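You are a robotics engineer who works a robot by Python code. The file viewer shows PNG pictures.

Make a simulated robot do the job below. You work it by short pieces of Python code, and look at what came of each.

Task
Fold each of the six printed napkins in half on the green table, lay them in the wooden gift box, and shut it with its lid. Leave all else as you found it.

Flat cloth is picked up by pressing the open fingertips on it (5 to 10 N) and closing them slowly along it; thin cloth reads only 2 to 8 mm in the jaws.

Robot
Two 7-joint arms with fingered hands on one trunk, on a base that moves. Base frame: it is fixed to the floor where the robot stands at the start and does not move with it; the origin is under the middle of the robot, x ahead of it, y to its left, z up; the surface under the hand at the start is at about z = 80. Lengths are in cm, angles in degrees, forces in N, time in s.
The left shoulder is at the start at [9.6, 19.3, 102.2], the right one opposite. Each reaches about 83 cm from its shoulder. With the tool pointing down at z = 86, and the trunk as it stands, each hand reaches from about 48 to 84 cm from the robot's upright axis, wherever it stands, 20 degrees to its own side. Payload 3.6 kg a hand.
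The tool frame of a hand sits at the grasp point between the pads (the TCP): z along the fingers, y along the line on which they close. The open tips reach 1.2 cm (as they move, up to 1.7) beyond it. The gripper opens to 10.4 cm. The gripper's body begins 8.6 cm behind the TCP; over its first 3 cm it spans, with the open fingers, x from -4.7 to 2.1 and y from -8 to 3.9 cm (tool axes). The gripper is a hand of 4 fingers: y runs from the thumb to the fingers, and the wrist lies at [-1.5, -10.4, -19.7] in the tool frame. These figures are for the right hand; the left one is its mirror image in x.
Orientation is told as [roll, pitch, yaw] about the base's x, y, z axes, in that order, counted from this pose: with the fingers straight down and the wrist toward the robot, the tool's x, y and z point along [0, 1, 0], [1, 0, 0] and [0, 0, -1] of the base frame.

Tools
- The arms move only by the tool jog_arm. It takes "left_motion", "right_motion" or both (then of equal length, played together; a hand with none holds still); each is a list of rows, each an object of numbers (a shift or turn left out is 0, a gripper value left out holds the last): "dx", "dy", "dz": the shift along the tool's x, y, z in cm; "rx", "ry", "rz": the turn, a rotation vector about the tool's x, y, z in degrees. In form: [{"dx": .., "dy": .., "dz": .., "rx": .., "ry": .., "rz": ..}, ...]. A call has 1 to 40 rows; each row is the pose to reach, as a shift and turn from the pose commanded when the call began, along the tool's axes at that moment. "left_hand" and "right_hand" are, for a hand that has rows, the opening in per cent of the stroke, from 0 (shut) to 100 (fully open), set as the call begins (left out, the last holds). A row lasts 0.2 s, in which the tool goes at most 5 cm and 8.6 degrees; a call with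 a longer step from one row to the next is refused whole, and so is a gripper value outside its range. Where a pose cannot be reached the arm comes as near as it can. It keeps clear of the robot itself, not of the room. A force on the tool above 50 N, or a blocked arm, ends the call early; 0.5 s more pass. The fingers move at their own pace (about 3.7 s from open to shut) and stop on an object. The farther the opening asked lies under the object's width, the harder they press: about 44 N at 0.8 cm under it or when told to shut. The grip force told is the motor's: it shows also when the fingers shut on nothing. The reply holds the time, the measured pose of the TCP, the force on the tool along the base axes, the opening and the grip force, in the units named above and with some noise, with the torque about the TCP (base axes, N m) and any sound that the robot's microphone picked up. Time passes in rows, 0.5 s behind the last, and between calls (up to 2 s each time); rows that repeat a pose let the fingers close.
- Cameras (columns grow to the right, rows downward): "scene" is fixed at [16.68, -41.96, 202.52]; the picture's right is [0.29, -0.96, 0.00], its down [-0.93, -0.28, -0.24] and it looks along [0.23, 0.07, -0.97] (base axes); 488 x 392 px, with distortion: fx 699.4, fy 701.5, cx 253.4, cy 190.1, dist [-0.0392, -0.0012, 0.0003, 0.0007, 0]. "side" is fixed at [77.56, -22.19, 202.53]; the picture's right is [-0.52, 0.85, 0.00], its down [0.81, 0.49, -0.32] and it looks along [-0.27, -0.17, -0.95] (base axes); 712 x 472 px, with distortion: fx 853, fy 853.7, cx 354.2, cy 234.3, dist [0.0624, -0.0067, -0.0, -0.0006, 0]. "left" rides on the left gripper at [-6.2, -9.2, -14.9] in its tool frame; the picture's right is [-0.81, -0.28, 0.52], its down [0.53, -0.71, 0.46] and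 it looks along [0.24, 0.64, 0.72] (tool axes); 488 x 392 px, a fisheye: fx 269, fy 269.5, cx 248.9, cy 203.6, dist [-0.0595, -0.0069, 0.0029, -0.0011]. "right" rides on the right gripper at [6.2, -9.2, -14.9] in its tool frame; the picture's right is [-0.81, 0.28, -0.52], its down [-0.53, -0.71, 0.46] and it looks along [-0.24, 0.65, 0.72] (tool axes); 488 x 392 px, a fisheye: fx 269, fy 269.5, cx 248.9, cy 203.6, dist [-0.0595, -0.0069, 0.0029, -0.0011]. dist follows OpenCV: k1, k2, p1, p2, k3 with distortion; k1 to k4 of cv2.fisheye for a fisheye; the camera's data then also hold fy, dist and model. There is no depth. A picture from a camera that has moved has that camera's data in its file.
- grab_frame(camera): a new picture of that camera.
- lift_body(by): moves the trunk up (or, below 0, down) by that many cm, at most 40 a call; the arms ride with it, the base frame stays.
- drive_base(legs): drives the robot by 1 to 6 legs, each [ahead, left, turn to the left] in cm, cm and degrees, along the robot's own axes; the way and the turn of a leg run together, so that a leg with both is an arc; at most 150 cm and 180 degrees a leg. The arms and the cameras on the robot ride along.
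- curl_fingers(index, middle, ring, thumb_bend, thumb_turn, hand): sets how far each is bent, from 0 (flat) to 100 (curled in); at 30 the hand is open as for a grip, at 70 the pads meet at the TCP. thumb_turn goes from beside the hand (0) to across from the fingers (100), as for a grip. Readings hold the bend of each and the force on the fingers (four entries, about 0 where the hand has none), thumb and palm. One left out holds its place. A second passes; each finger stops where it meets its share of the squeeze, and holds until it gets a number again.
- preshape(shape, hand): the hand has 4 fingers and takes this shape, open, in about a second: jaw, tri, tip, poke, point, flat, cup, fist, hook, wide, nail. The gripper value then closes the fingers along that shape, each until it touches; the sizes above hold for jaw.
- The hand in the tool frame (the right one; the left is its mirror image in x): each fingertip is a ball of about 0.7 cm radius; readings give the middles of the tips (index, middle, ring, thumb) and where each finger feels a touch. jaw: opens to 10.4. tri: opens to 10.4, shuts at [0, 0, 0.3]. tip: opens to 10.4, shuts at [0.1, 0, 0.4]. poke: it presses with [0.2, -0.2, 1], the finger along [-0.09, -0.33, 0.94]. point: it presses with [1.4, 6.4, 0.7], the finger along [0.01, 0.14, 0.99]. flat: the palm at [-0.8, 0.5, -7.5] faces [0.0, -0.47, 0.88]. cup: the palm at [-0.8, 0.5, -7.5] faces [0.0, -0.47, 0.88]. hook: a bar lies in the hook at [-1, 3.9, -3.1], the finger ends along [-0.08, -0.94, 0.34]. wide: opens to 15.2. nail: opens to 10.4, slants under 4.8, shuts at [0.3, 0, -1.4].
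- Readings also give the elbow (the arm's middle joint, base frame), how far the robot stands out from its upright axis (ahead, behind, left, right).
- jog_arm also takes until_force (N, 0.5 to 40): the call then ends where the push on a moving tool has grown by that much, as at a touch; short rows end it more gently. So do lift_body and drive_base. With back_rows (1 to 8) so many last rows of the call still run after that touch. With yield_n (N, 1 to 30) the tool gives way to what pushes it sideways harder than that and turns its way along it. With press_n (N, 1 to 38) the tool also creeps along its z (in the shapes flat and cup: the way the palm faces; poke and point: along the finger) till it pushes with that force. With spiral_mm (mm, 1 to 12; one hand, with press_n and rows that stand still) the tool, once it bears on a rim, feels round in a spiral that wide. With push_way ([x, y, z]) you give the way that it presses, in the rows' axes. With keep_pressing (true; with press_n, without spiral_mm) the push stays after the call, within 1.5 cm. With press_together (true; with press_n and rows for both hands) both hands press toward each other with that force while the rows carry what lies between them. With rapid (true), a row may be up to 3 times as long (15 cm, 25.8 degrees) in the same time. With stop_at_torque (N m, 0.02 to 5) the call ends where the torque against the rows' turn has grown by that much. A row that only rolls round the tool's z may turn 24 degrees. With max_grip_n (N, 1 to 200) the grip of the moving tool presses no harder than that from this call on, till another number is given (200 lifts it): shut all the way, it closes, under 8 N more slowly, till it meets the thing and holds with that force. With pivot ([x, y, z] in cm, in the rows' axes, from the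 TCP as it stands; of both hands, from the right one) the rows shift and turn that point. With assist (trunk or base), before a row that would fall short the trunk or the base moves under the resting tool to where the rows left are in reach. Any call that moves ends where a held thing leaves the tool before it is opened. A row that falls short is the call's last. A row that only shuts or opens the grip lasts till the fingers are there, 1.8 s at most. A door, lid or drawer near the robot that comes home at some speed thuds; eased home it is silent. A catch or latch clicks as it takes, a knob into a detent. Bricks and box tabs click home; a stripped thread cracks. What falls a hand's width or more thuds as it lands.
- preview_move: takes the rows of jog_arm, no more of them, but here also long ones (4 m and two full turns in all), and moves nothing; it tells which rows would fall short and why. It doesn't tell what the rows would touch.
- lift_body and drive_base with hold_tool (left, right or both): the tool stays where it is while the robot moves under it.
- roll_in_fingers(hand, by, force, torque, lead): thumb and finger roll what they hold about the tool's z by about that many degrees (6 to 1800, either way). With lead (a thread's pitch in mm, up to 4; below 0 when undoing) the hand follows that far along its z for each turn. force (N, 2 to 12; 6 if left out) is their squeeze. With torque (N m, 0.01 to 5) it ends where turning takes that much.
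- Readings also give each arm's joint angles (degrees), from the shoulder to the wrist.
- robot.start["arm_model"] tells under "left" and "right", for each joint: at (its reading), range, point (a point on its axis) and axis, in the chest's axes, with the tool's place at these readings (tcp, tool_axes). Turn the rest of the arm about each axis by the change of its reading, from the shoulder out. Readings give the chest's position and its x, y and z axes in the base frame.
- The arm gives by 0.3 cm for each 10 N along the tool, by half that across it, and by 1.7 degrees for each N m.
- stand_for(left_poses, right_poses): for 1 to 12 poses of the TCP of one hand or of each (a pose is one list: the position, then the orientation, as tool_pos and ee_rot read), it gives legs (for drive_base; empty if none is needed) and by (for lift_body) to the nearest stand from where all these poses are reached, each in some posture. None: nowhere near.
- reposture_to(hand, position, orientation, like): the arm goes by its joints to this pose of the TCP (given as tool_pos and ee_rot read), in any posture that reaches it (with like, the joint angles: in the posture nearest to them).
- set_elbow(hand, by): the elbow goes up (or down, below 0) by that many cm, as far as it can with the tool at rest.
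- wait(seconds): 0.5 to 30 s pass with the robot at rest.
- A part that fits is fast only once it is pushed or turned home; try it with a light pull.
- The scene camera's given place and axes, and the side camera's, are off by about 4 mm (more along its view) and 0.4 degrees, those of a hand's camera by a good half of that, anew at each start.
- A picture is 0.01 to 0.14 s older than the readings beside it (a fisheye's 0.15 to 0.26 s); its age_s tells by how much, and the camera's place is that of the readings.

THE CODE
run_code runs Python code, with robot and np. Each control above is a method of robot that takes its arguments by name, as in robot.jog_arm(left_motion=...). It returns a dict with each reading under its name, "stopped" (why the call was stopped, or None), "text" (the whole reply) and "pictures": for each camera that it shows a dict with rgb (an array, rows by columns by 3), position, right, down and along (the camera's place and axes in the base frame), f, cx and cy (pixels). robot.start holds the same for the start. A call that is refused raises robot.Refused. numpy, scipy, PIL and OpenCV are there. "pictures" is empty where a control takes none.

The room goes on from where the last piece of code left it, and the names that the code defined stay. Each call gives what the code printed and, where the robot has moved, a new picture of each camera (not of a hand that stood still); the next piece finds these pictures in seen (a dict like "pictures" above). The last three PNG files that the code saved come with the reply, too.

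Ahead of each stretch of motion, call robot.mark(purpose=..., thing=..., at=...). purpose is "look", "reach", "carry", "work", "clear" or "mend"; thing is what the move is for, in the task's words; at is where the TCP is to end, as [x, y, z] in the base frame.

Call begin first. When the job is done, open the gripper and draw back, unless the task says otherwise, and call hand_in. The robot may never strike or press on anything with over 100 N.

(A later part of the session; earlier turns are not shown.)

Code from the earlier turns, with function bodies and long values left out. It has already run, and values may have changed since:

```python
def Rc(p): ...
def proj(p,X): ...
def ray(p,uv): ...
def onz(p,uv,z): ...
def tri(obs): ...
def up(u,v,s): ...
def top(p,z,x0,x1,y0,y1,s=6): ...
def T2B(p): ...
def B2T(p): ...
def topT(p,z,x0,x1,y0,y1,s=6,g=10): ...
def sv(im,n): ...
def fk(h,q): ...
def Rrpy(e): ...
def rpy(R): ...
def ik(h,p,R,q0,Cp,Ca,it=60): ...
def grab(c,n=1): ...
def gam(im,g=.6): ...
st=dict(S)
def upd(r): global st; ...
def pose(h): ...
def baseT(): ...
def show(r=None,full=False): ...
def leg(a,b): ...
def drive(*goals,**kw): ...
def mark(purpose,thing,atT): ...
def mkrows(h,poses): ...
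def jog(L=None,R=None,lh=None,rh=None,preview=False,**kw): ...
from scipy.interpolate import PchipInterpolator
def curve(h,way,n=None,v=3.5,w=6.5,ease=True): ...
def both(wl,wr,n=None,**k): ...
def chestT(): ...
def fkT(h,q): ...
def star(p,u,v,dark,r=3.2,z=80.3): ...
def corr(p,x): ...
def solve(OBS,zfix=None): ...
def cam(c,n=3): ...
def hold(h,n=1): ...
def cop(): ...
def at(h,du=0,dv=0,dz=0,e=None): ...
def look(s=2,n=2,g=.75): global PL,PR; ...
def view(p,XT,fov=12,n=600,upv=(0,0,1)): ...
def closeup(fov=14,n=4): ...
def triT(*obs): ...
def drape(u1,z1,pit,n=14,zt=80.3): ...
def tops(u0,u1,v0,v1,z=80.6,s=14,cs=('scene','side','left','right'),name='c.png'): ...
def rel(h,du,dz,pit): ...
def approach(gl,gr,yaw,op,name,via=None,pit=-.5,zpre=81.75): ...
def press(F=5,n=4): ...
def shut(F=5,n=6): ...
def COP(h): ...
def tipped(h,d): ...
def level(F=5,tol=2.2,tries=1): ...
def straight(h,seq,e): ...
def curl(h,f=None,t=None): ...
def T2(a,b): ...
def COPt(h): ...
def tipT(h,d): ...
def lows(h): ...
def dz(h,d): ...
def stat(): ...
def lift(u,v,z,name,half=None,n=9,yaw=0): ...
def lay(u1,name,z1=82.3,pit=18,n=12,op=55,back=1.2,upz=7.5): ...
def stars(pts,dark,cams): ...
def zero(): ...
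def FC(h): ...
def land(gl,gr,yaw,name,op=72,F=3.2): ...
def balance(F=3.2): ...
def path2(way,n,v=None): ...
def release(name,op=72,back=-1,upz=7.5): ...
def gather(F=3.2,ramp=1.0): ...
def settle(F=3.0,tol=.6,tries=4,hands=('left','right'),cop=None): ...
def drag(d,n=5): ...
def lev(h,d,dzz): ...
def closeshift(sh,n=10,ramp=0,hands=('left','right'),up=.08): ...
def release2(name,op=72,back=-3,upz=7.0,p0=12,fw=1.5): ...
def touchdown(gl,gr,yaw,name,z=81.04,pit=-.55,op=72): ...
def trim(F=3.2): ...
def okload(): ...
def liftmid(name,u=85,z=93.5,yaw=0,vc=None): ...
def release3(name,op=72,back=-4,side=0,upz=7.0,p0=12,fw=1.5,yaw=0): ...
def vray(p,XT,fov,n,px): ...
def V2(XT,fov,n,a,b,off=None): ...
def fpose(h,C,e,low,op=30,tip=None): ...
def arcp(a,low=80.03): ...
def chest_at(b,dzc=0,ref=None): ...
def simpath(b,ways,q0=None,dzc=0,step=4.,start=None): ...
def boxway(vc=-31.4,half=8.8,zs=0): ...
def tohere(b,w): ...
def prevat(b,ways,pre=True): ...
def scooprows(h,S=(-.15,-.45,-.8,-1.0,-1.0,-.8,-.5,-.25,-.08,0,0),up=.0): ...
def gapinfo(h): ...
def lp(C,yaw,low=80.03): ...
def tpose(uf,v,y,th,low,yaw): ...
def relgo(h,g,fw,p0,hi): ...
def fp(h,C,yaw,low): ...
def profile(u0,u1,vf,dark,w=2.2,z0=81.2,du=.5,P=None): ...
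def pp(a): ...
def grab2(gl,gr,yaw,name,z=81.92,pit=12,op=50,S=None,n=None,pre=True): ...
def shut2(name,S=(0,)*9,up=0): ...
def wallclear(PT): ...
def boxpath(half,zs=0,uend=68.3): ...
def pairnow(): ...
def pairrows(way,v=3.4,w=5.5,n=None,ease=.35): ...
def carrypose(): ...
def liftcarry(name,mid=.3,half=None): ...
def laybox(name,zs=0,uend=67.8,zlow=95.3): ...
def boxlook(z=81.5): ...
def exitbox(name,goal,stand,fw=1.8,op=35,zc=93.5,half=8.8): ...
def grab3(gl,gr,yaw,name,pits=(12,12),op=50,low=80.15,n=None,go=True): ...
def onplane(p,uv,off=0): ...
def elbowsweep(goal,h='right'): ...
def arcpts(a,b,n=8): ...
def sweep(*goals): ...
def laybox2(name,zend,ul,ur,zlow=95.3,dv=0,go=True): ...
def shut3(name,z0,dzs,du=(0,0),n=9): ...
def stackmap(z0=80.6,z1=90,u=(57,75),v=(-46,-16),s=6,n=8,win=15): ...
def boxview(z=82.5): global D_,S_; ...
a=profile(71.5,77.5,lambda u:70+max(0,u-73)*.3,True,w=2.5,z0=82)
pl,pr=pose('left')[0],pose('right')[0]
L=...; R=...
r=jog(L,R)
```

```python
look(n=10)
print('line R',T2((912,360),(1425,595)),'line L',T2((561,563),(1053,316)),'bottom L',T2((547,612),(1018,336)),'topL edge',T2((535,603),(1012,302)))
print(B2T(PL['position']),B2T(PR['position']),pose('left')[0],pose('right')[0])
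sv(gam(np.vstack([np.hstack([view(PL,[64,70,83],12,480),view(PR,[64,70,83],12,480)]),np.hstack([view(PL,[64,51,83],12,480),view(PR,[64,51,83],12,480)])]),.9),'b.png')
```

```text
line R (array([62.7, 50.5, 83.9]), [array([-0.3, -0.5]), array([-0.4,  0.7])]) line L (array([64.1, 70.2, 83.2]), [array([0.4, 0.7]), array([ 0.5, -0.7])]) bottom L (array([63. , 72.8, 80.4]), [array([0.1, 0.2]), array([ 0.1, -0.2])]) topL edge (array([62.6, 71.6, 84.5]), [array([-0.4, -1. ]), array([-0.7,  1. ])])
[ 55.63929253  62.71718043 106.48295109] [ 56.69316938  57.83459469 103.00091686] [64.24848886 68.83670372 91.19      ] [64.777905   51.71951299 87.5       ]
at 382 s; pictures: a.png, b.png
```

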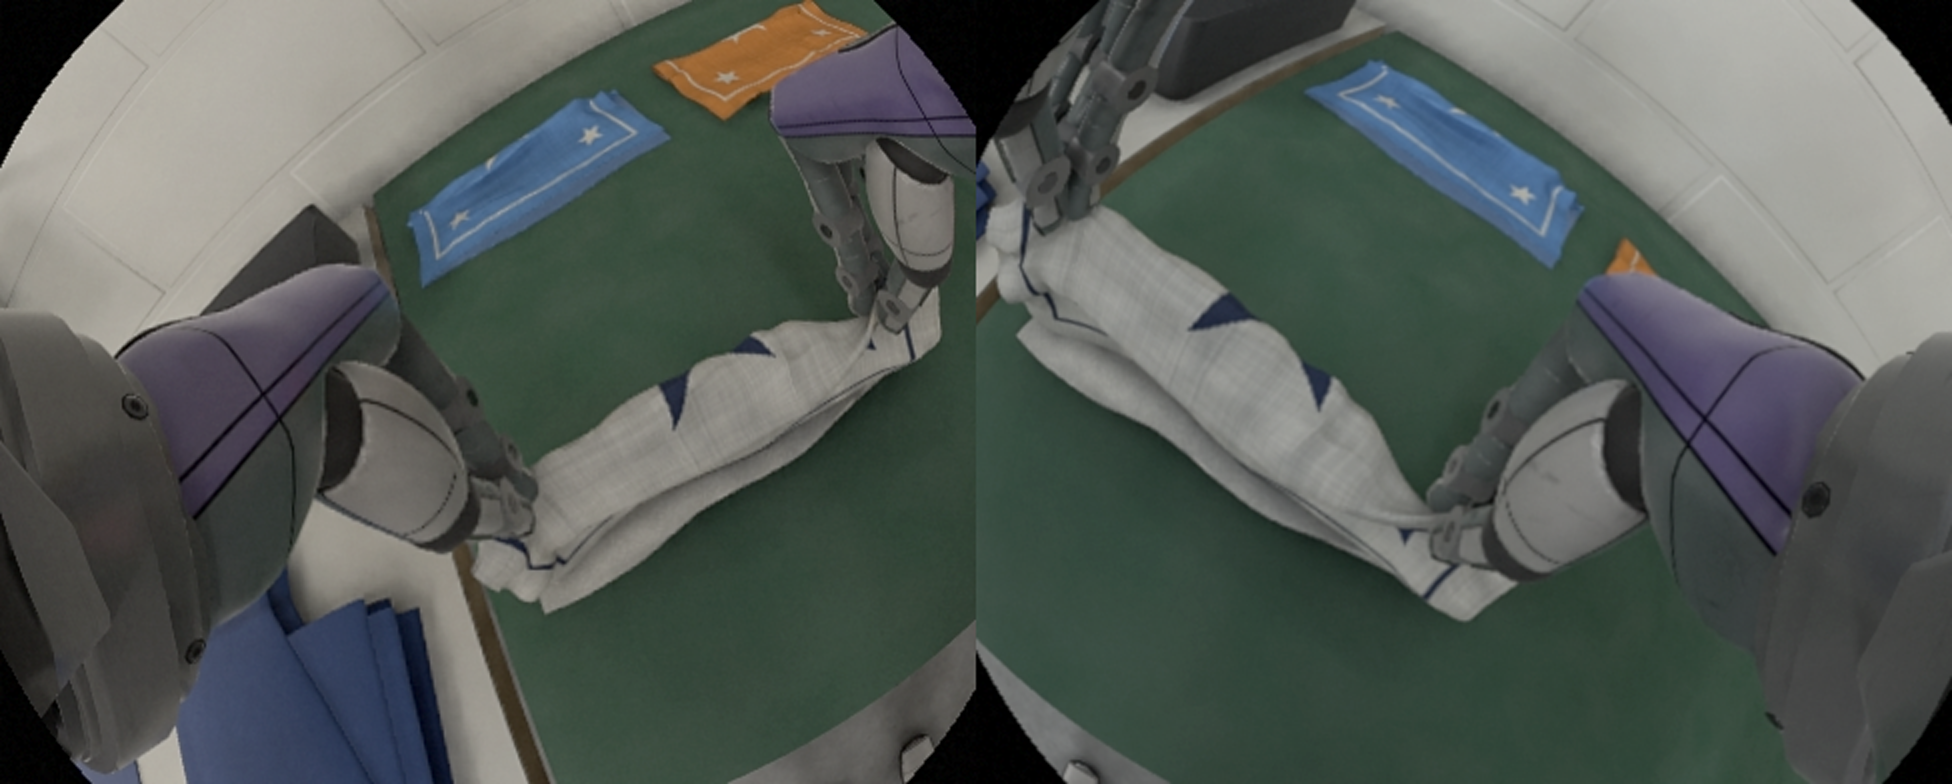

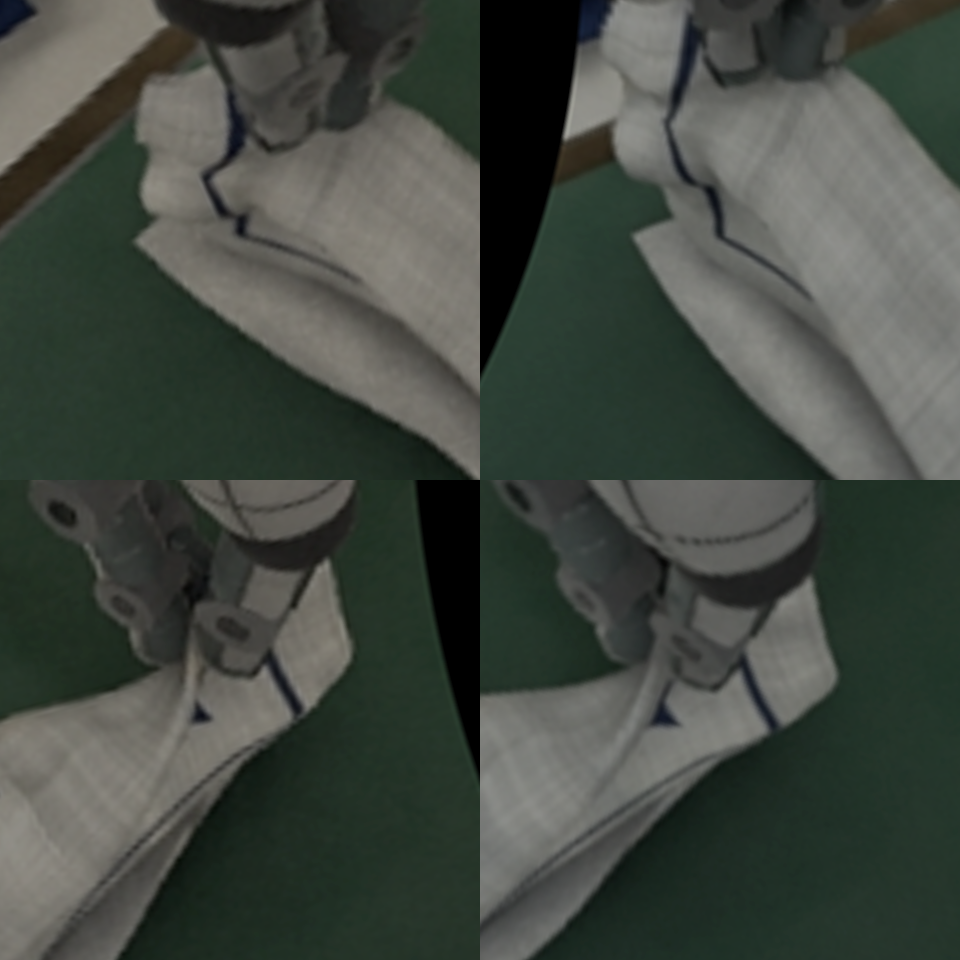

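```python
pl,pr=pose('left')[0],pose('right')[0]
vl,vr=pl[1],pr[1]
Lp=[(63.4,91.7),(62.3,91.7),(61.9,90.9),(62.3,90.0),(63.8,89.3),(65.8,88.0),(67.8,86.2),(69.4,84.3),(70.5,82.7),(70.9,81.8)]
Rp=[(64.5,87.8),(64.1,87.6),(63.9,86.7),(64.1,85.8),(65.1,85.3),(66.2,84.7),(67.2,83.9),(68.0,83.0),(68.5,82.2),(68.7,81.8)]
L=[(np.array([u,vl+.03*i,z]),Rrpy([0,3+.3*i,0])) for i,(u,z) in enumerate(Lp)];R=[(np.array([u,vr,z]),Rrpy([0,3+.3*i,0])) for i,(u,z) in enumerate(Rp)]
print([round(float(np.linalg.norm(a[0]-b[0])),1) for a,b in zip(L,R)],np.linalg.norm(pl-pr))
print(jog(L,R,preview=True)['text'][:30])
mark('mend','white napkin',[69.8,60.5,81.8])
r=jog(L,R);print(r['stopped'],[(FC(h),gapinfo(h)) for h in('left','right')])
look(n=6)
sv(gam(np.hstack([topT(p,80.5,57,79,43,79,20,5) for p in (PL,PR)]),.9),'c.png')
```

```text
[17.6, 17.7, 17.8, 17.8, 17.7, 17.6, 17.5, 17.4, 17.5, 17.5] 17.51840746186707
every row is in reach
left fin
None [((0.3, -4.1), ([0.9, 1.45], -0.57, 0.0, 10.3)), ((0.0, 0.1), ([1.48, 1.79], -1.09, 0.0, 9.5))]
at 385 s; pictures: scene, right, left, side, a.png, c.png
```

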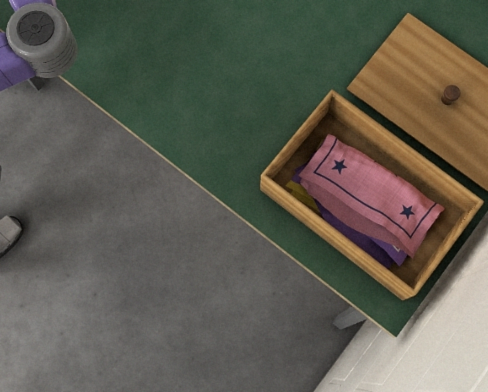

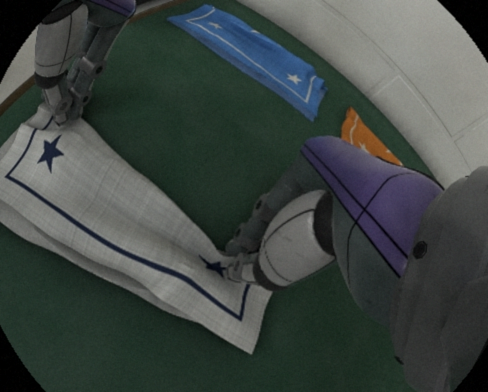

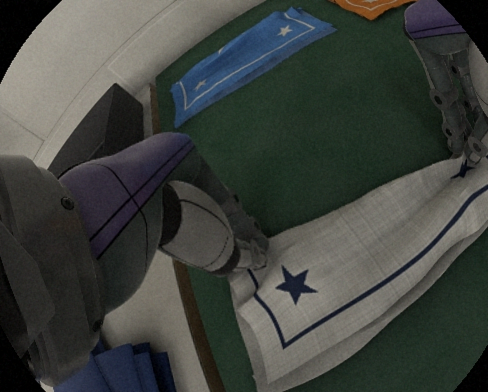

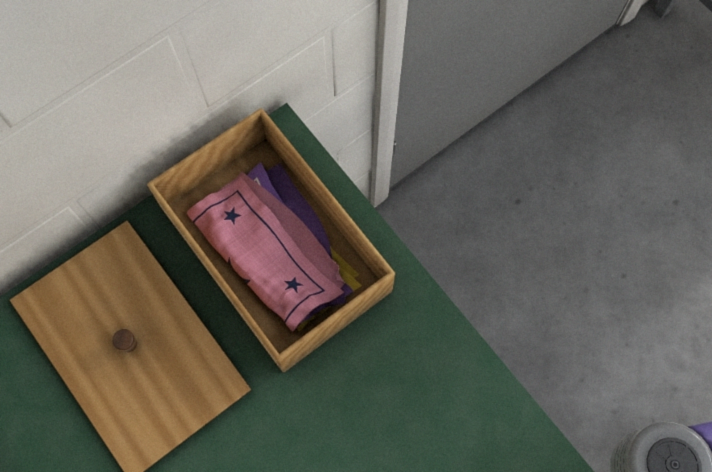

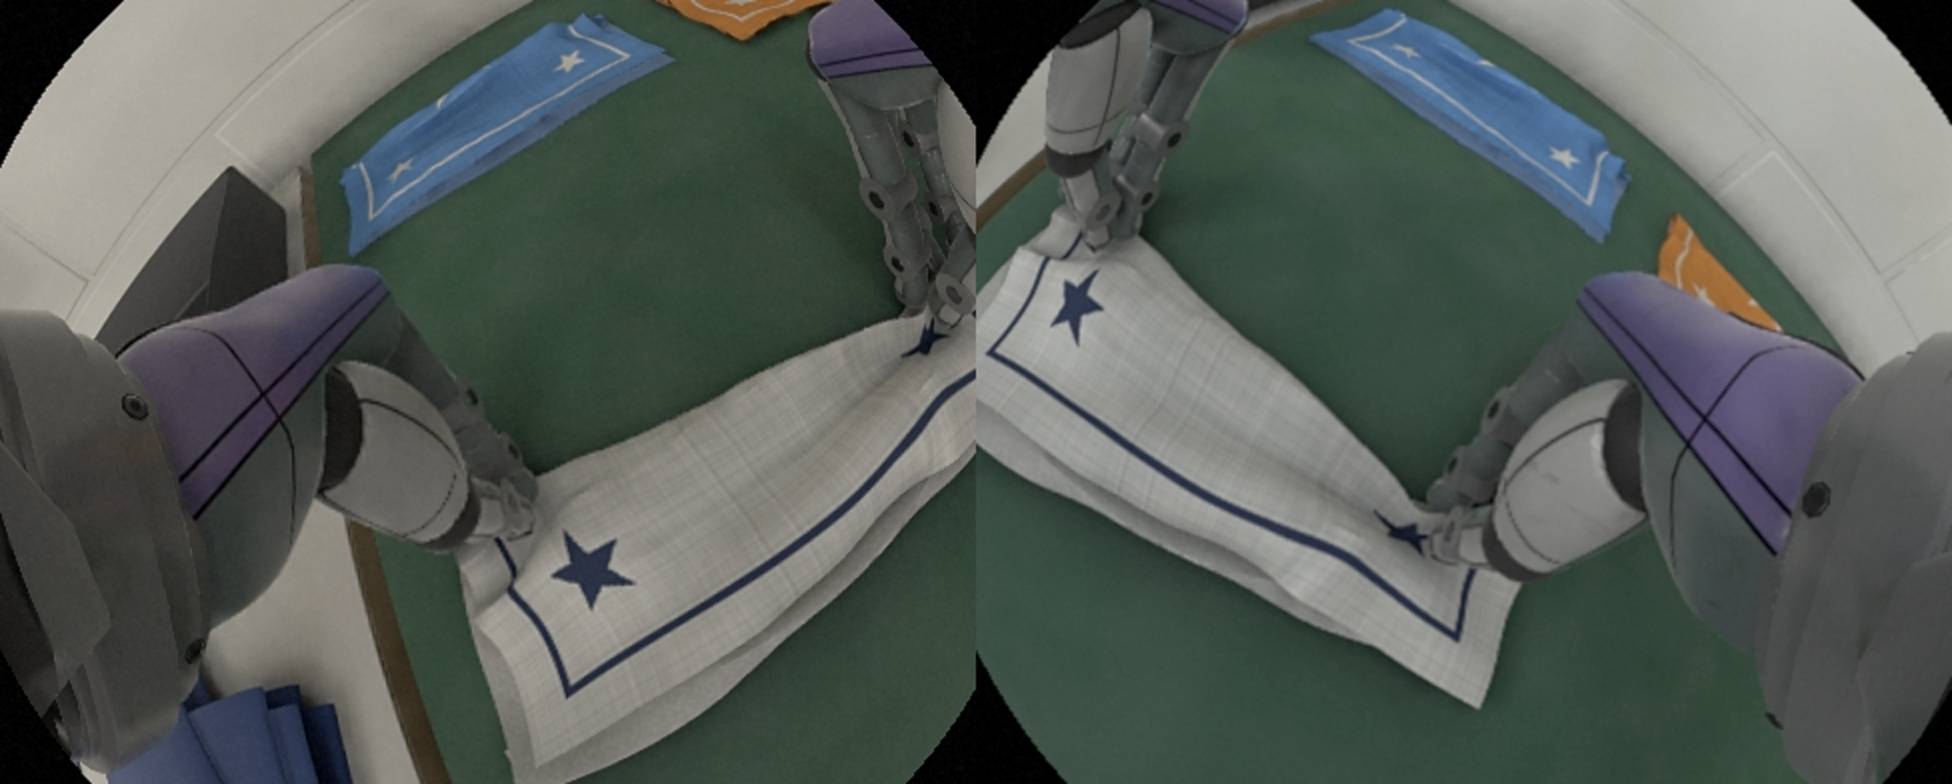

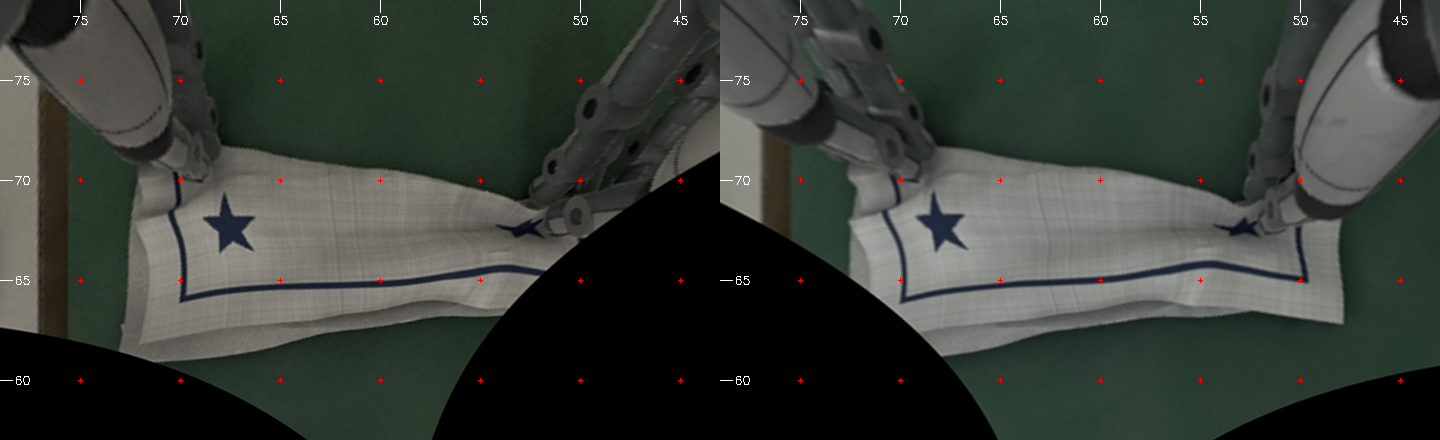

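```python
pl,pr=pose('left')[0],pose('right')[0]
vl,vr=pl[1],pr[1]
L,R=both([[74.3,vl-.05,85.2,0,2,0],[79,vl-.1,91.5,0,-5,0],[82,vl-.1,97,0,-10,0]],[[73,vr,85,0,2,0],[78.7,vr+.05,90.8,0,-5,0],[82,vr+.05,96,0,-10,0]],n=11)
print(jog(L,R,preview=True)['text'][:30])
mark('mend','white napkin',[82,60.5,96.5])
r=jog(L,R);print(r['stopped'],[(FC(h),gapinfo(h)) for h in('left','right')])
look(n=3)
```

```text
every row is in reach
left fin
None [((-0.3, -4.0), ([0.9, 1.45], -0.57, 0.0, 10.1)), ((-0.1, -3.3), ([1.48, 1.79], -1.09, 0.0, 9.9))]
at 388 s; pictures: scene, right, left, side, a.png
```

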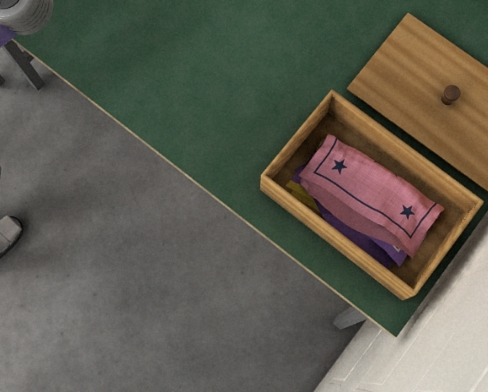

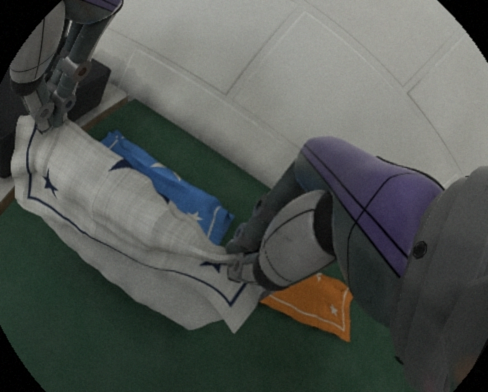

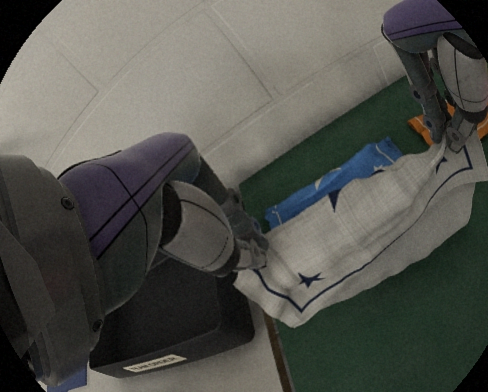

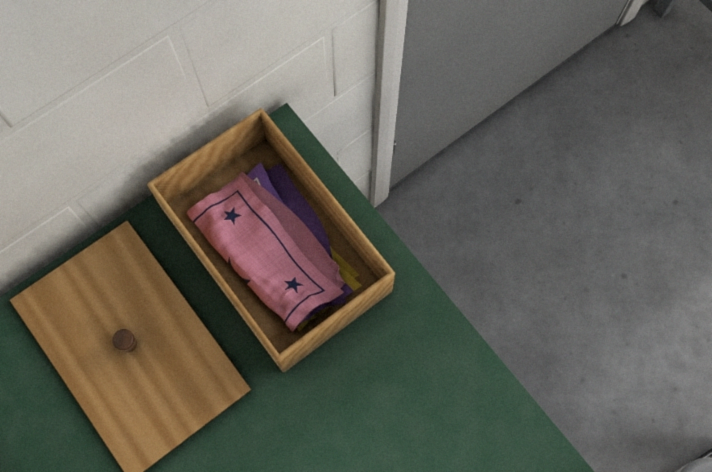

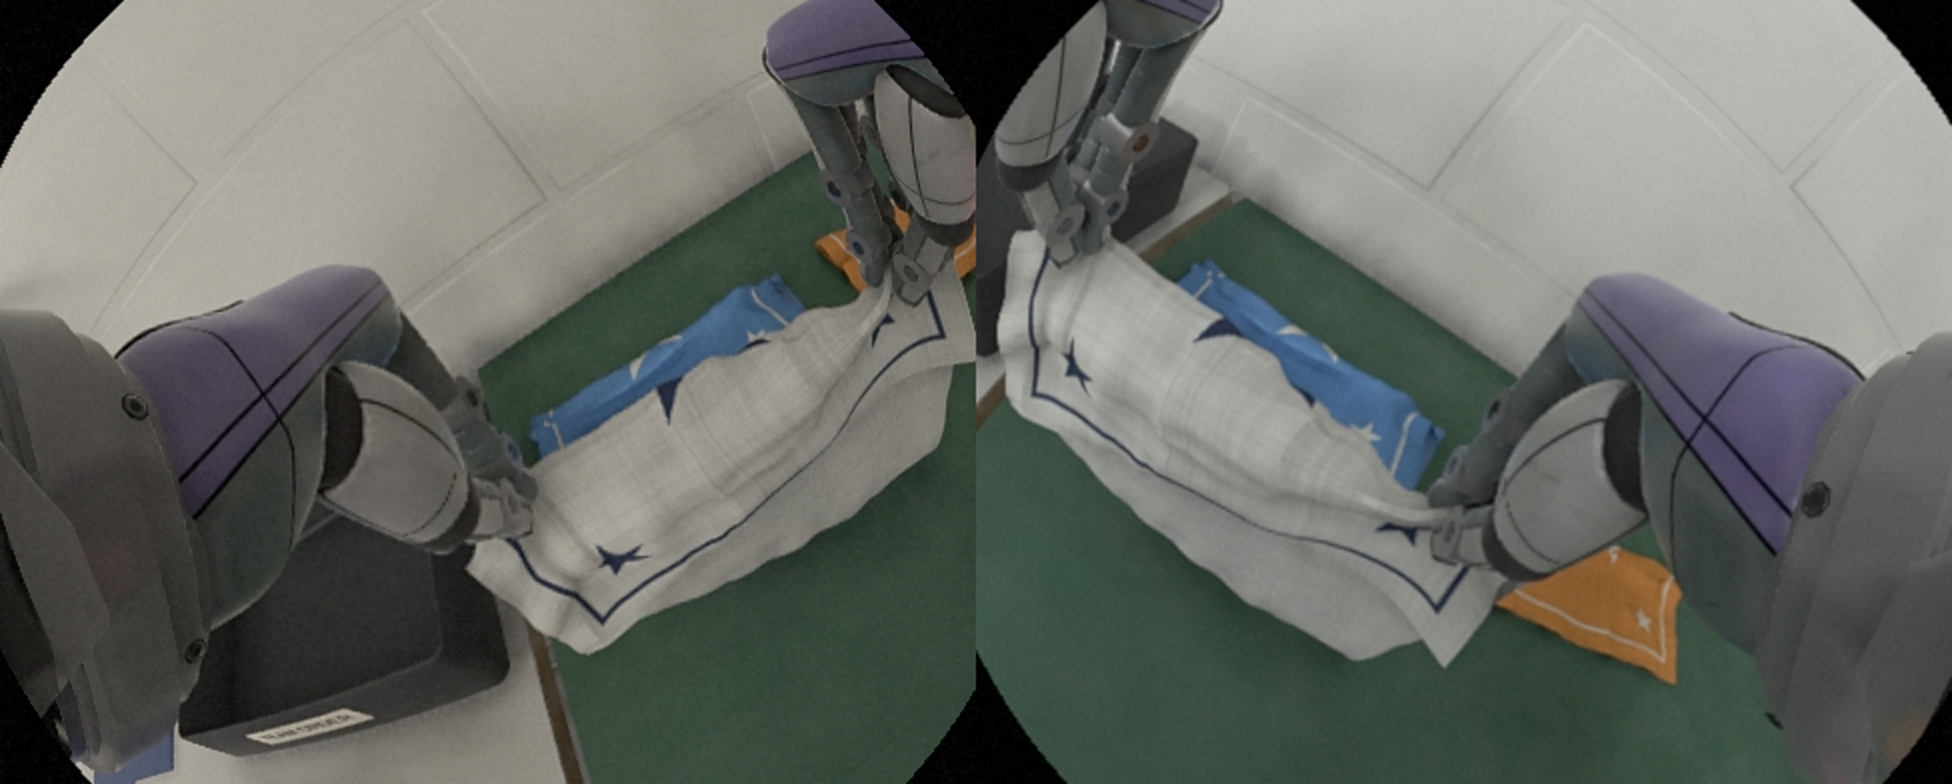

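```python
look(n=6)
print('long R',T2((938,442),(1355,660)),'flap line R',T2((942,336),(1437,609)),'flap line L',T2((604,621),(1034,396)),'flap corner L',T2((587,654),(1030,425)))
a=np.array([[[700,597],[790,548],[860,497]]],float)
for uv in a[0]: print([onplane(PL,up(*uv,2),o) for o in(-1,0,1)])
print(pose('left')[0],pose('right')[0])
```

```text
long R (array([80.2, 49.5, 83.1]), [array([-0.2, -0.4]), array([-0.2,  0.5])]) flap line R (array([80.9, 49.5, 91.1]), [array([-0.5, -0.9]), array([-0.5,  1. ])]) flap line L (array([80.1, 69.5, 88.7]), [array([-0.2, -0.3]), array([-0.2,  0.3])]) flap corner L (array([84.2, 75.6, 75.3]), [array([0.3, 0.5]), array([ 0.3, -0.6])])
[array([ 5.4, 83.2]), array([ 5.6, 80.8]), array([ 5.9, 78.3])]
[array([-0.1, 82.3]), array([-0.4, 79.7]), array([-0.6, 77.2])]
[array([-5.1, 82.3]), array([-5.8, 79.7]), array([-6.5, 77.1])]
[82.01589949 68.98374034 97.07      ] [82.07569494 51.75054782 95.98      ]
at 389 s; pictures: a.png
```

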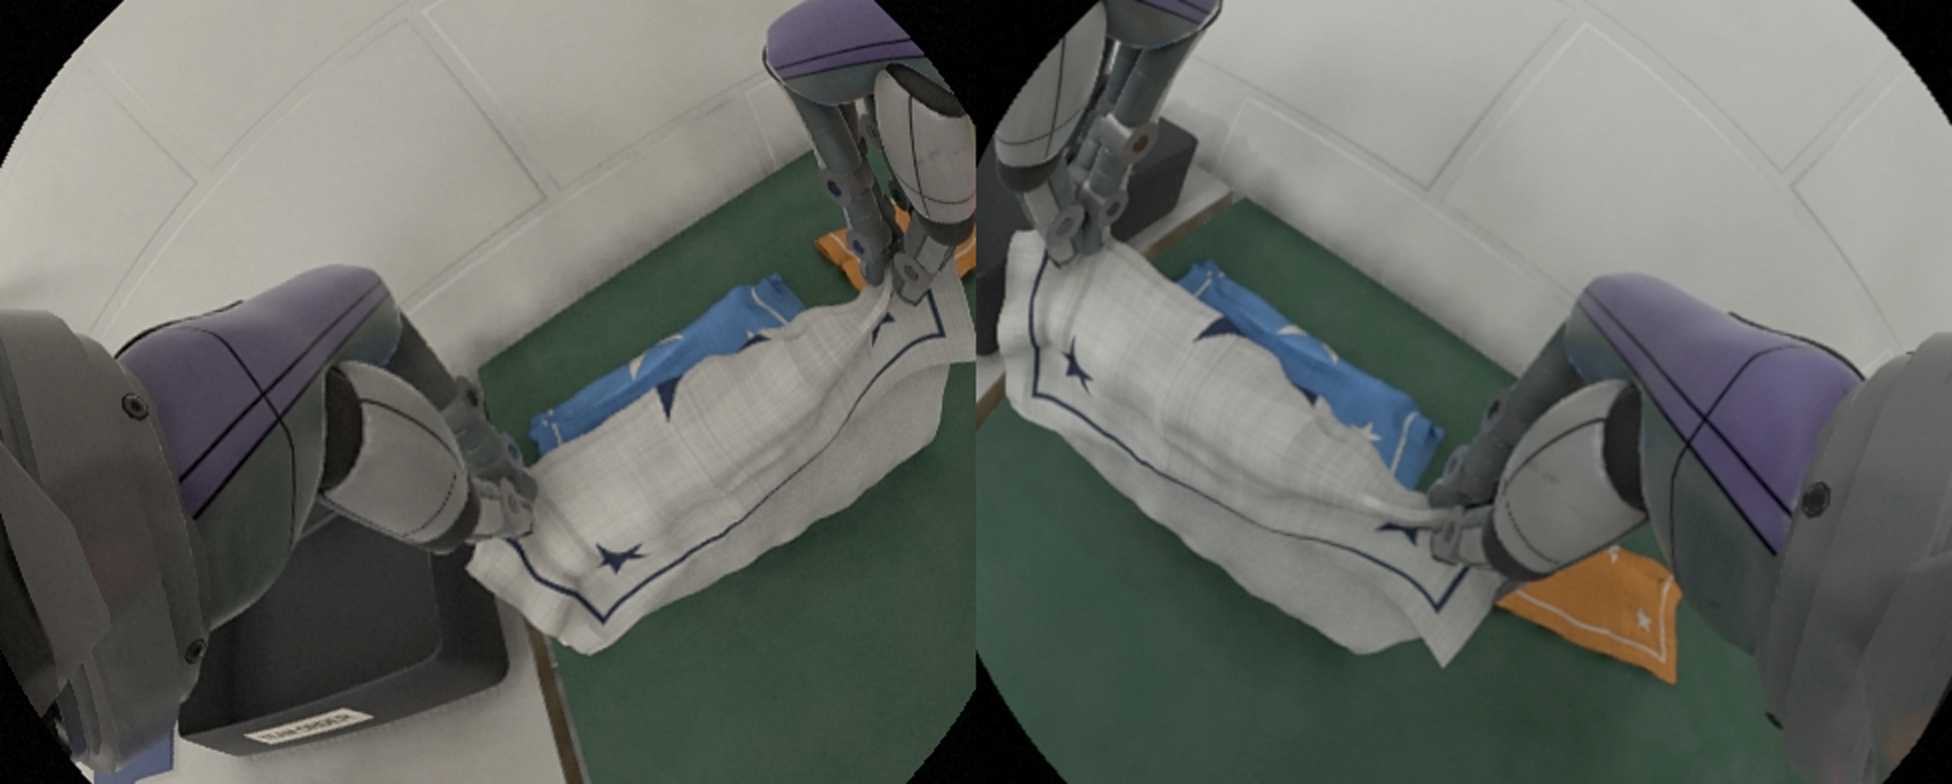

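```python
pl,pr=pose('left')[0],pose('right')[0]
vl,vr=pl[1],pr[1]
L,R=both([[79,vl,94.6,0,-12,0],[75,vl,91.4,0,-14,0],[71.2,vl,89.2,0,-15,0],[68,vl,86.9,0,-15,0],[65,vl,84.2,0,-13,0],[63,vl,81.9,0,-10,0]],
         [[79.3,vr,93.3,0,-12,0],[75.5,vr,90.0,0,-14,0],[72,vr,87.3,0,-15,0],[69,vr,86.0,0,-15,0],[66.5,vr,84.0,0,-13,0],[65,vr,81.9,0,-10,0]],n=14)
print([round(float(np.linalg.norm(a[0]-b[0])),1) for a,b in zip(L,R)])
t=jog(L,R,preview=True)['text'];print(t[:30])
if t.startswith('every'):
    mark('mend','white napkin',[64,60.5,81.9])
    r=jog(L,R);print(r['stopped'],[(FC(h),gapinfo(h),lows(h)) for h in('left','right')])
    look(n=6)
    sv(gam(np.hstack([topT(p,80.5,57,83,43,79,20,5) for p in (PL,PR)]),.9),'c.png')
```

```text
[17.3, 17.3, 17.3, 17.3, 17.3, 17.3, 17.3, 17.4, 17.3, 17.3, 17.3, 17.3, 17.3, 17.3]
every row is in reach
left fin
None [((-0.2, -1.1), ([0.9, 1.45], -0.57, 0.0, 10.2), array([80.72, 80.66, 81.  , 80.64])), ((0.0, -3.2), ([1.48, 1.79], -1.09, 0.0, 9.6), array([80.77, 80.95, 81.25, 80.64]))]
at 392 s; pictures: scene, right, left, side, a.png, c.png
```

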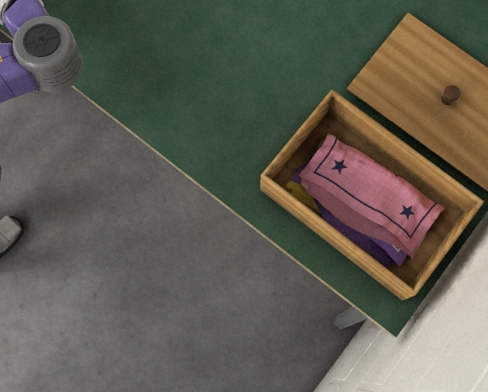

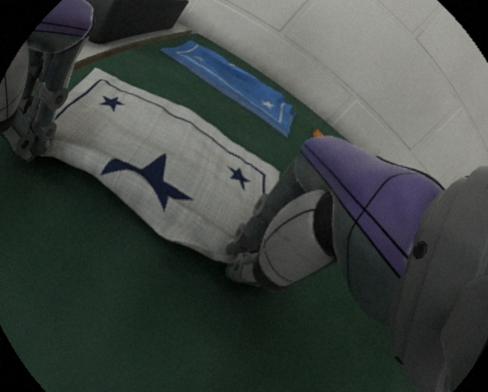

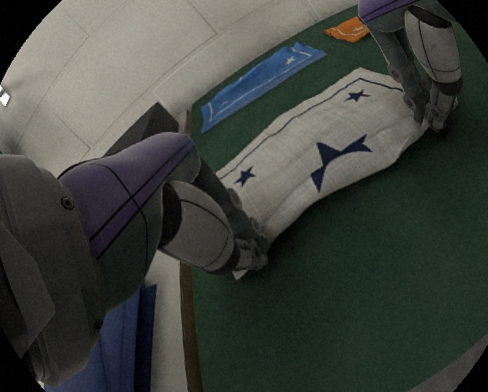

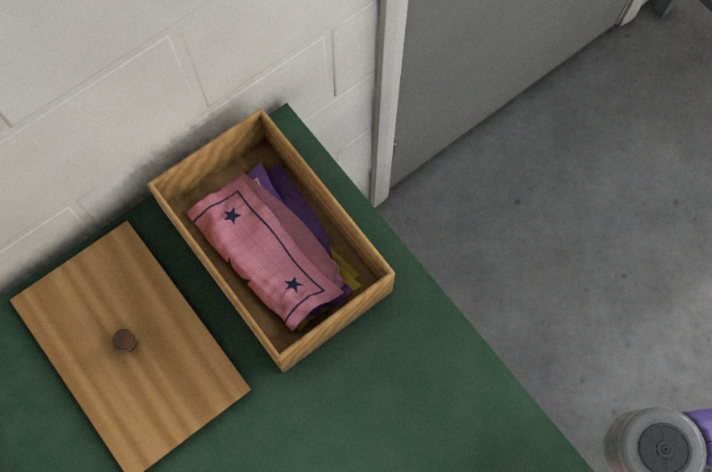

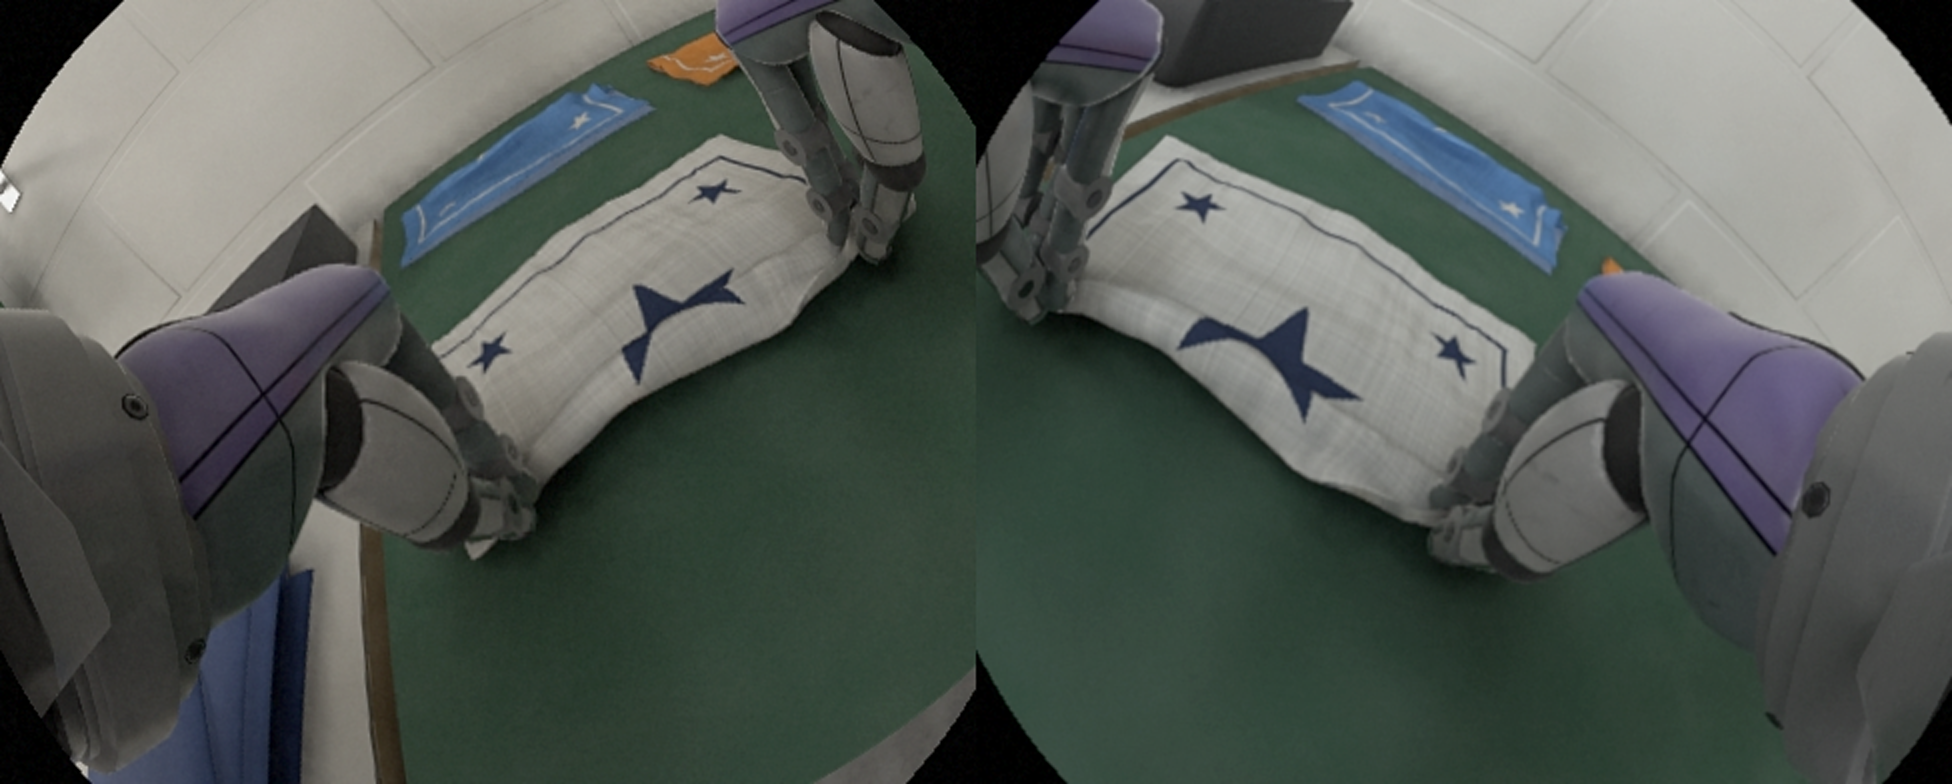

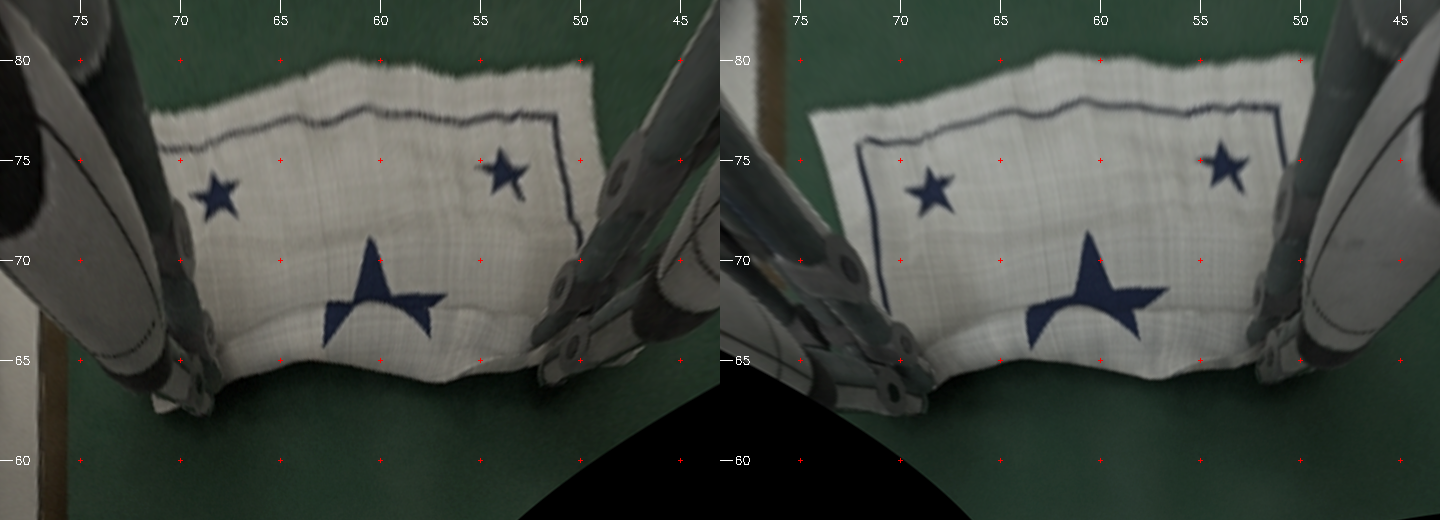

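```python
M=[]
for h,g in(('left',[73.3,69.6]),('right',[75.6,52.6])):
    p,R=pose(h);e=rpy(R)
    pre=[(p+[a,0,b],Rrpy(e+[0,c,0])) for a,b,c in((-.15,0,.5),(-.5,0,1.5),(-1.0,.1,3),(-1.5,.4,4.5),(-1.7,1.4,6))]
    W=np.array([np.r_[pre[-1][0],rpy(pre[-1][1])],np.r_[p+[-.8,0,4.6],0,0,0],np.r_[(p[:2]+g)/2,88,0,6,2],np.r_[g,87,0,12,4]])
    f=PchipInterpolator([0,1.5,3.6,6],W)
    M.append(pre+[(x[:3],Rrpy(x[3:])) for x in f(np.arange(1,7))])
t=jog(*M,preview=True)['text'];print(t[:30])
if t.startswith('every'):
    mark('mend','white napkin',[74.5,61,87])
    r=jog(*M,lh=30,rh=30,max_grip_n=10);print(r['stopped'])
    look(n=6)
    sv(gam(np.hstack([topT(p,80.4,57,83,43,79,20,5) for p in (PL,PR)]),.9),'c.png')
```

```text
every row is in reach
left fin
None
at 395 s; pictures: scene, right, left, side, a.png, c.png
```

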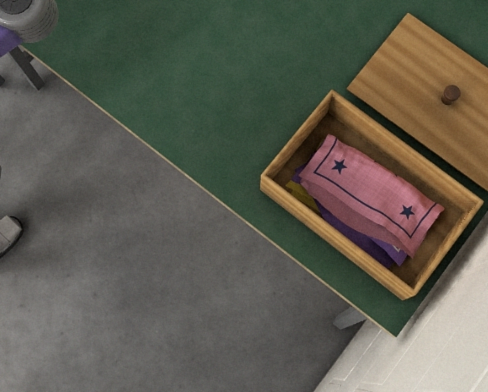

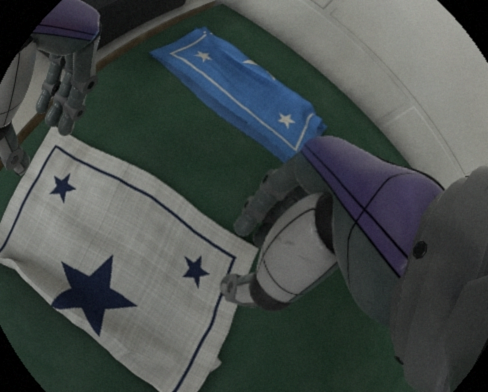

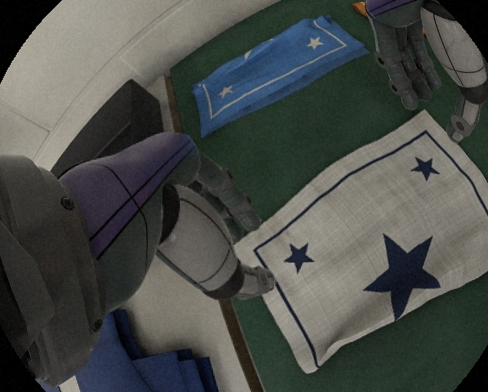

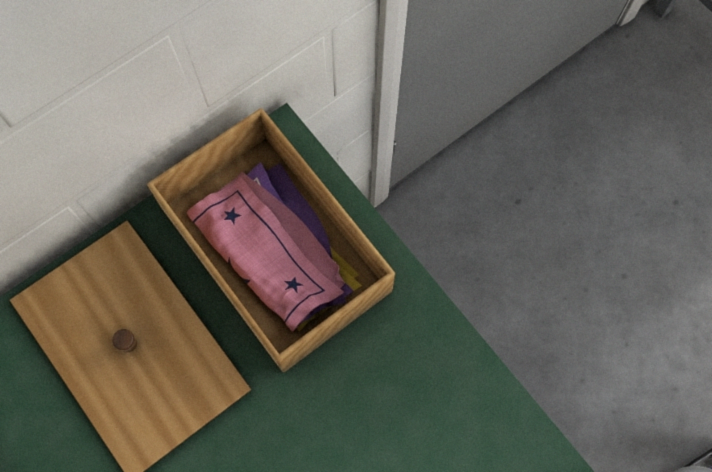

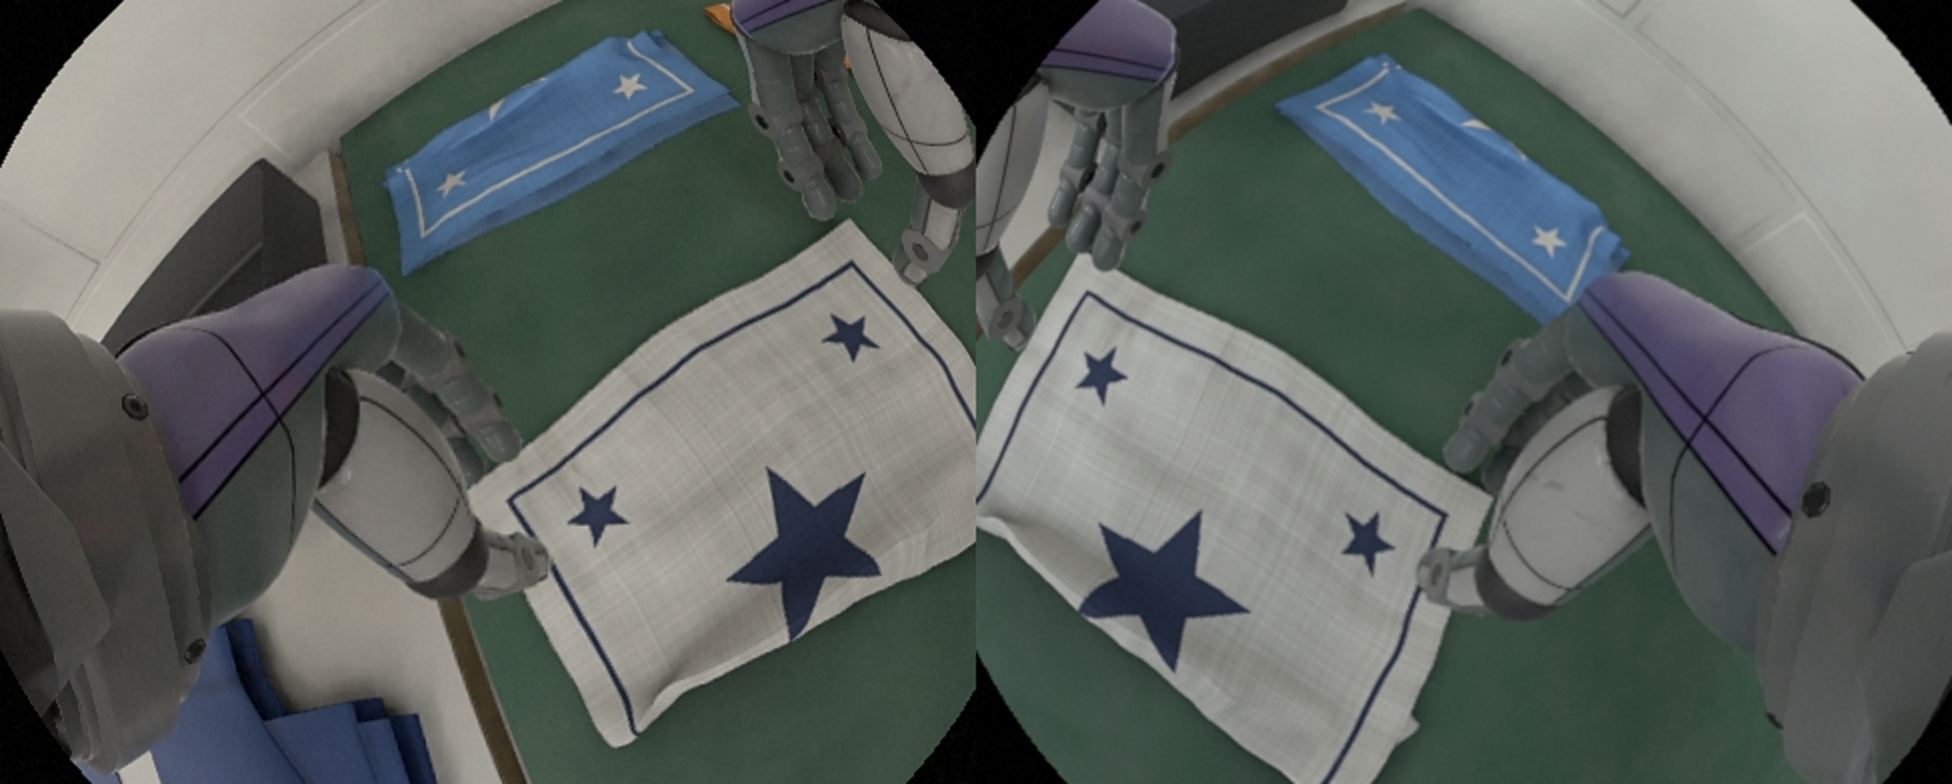

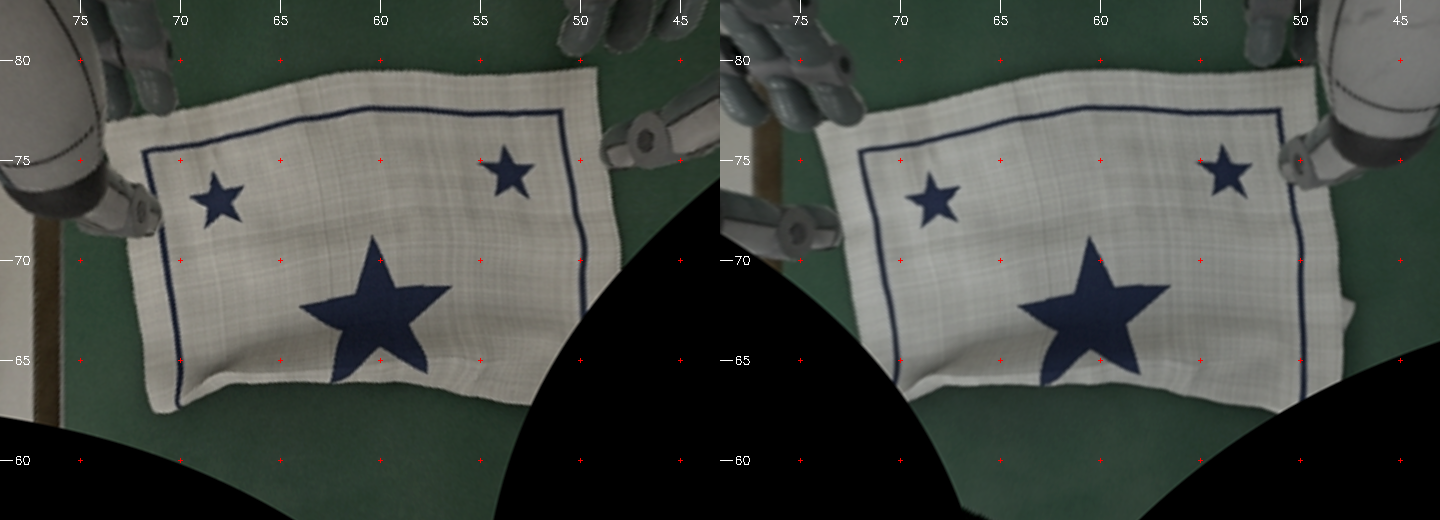

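```python
zero()
gL=fpose('left',[76.4,69.8],[0,13,7],80.03);gR=fpose('right',[78.5,53.0],[0,13,2],80.03)
M=[]
for h,g in(('left',gL),('right',gR)):
    M.append(curve(h,[[*(g[:3]+[0,0,.5]),*g[3:]]],n=3)+[(g[:3]+[0,0,.15],Rrpy(g[3:])),(g[:3],Rrpy(g[3:]))])
mark('mend','white napkin',(gL[:3]+gR[:3])/2)
r=jog(*M);print(r['stopped'],[(FC(h),lows(h)) for h in('left','right')])
look(n=4)
sv(gam(np.hstack([topT(p,80.4,57,83,43,79,20,5) for p in (PL,PR)]),.9),'c.png')
```

```text
None [((2.6, 0.9), array([80.2 , 80.21, 80.57, 81.27])), ((1.6, 3.0), array([80.18, 80.12, 80.48, 81.26]))]
at 397 s; pictures: scene, right, left, side, a.png, c.png
```

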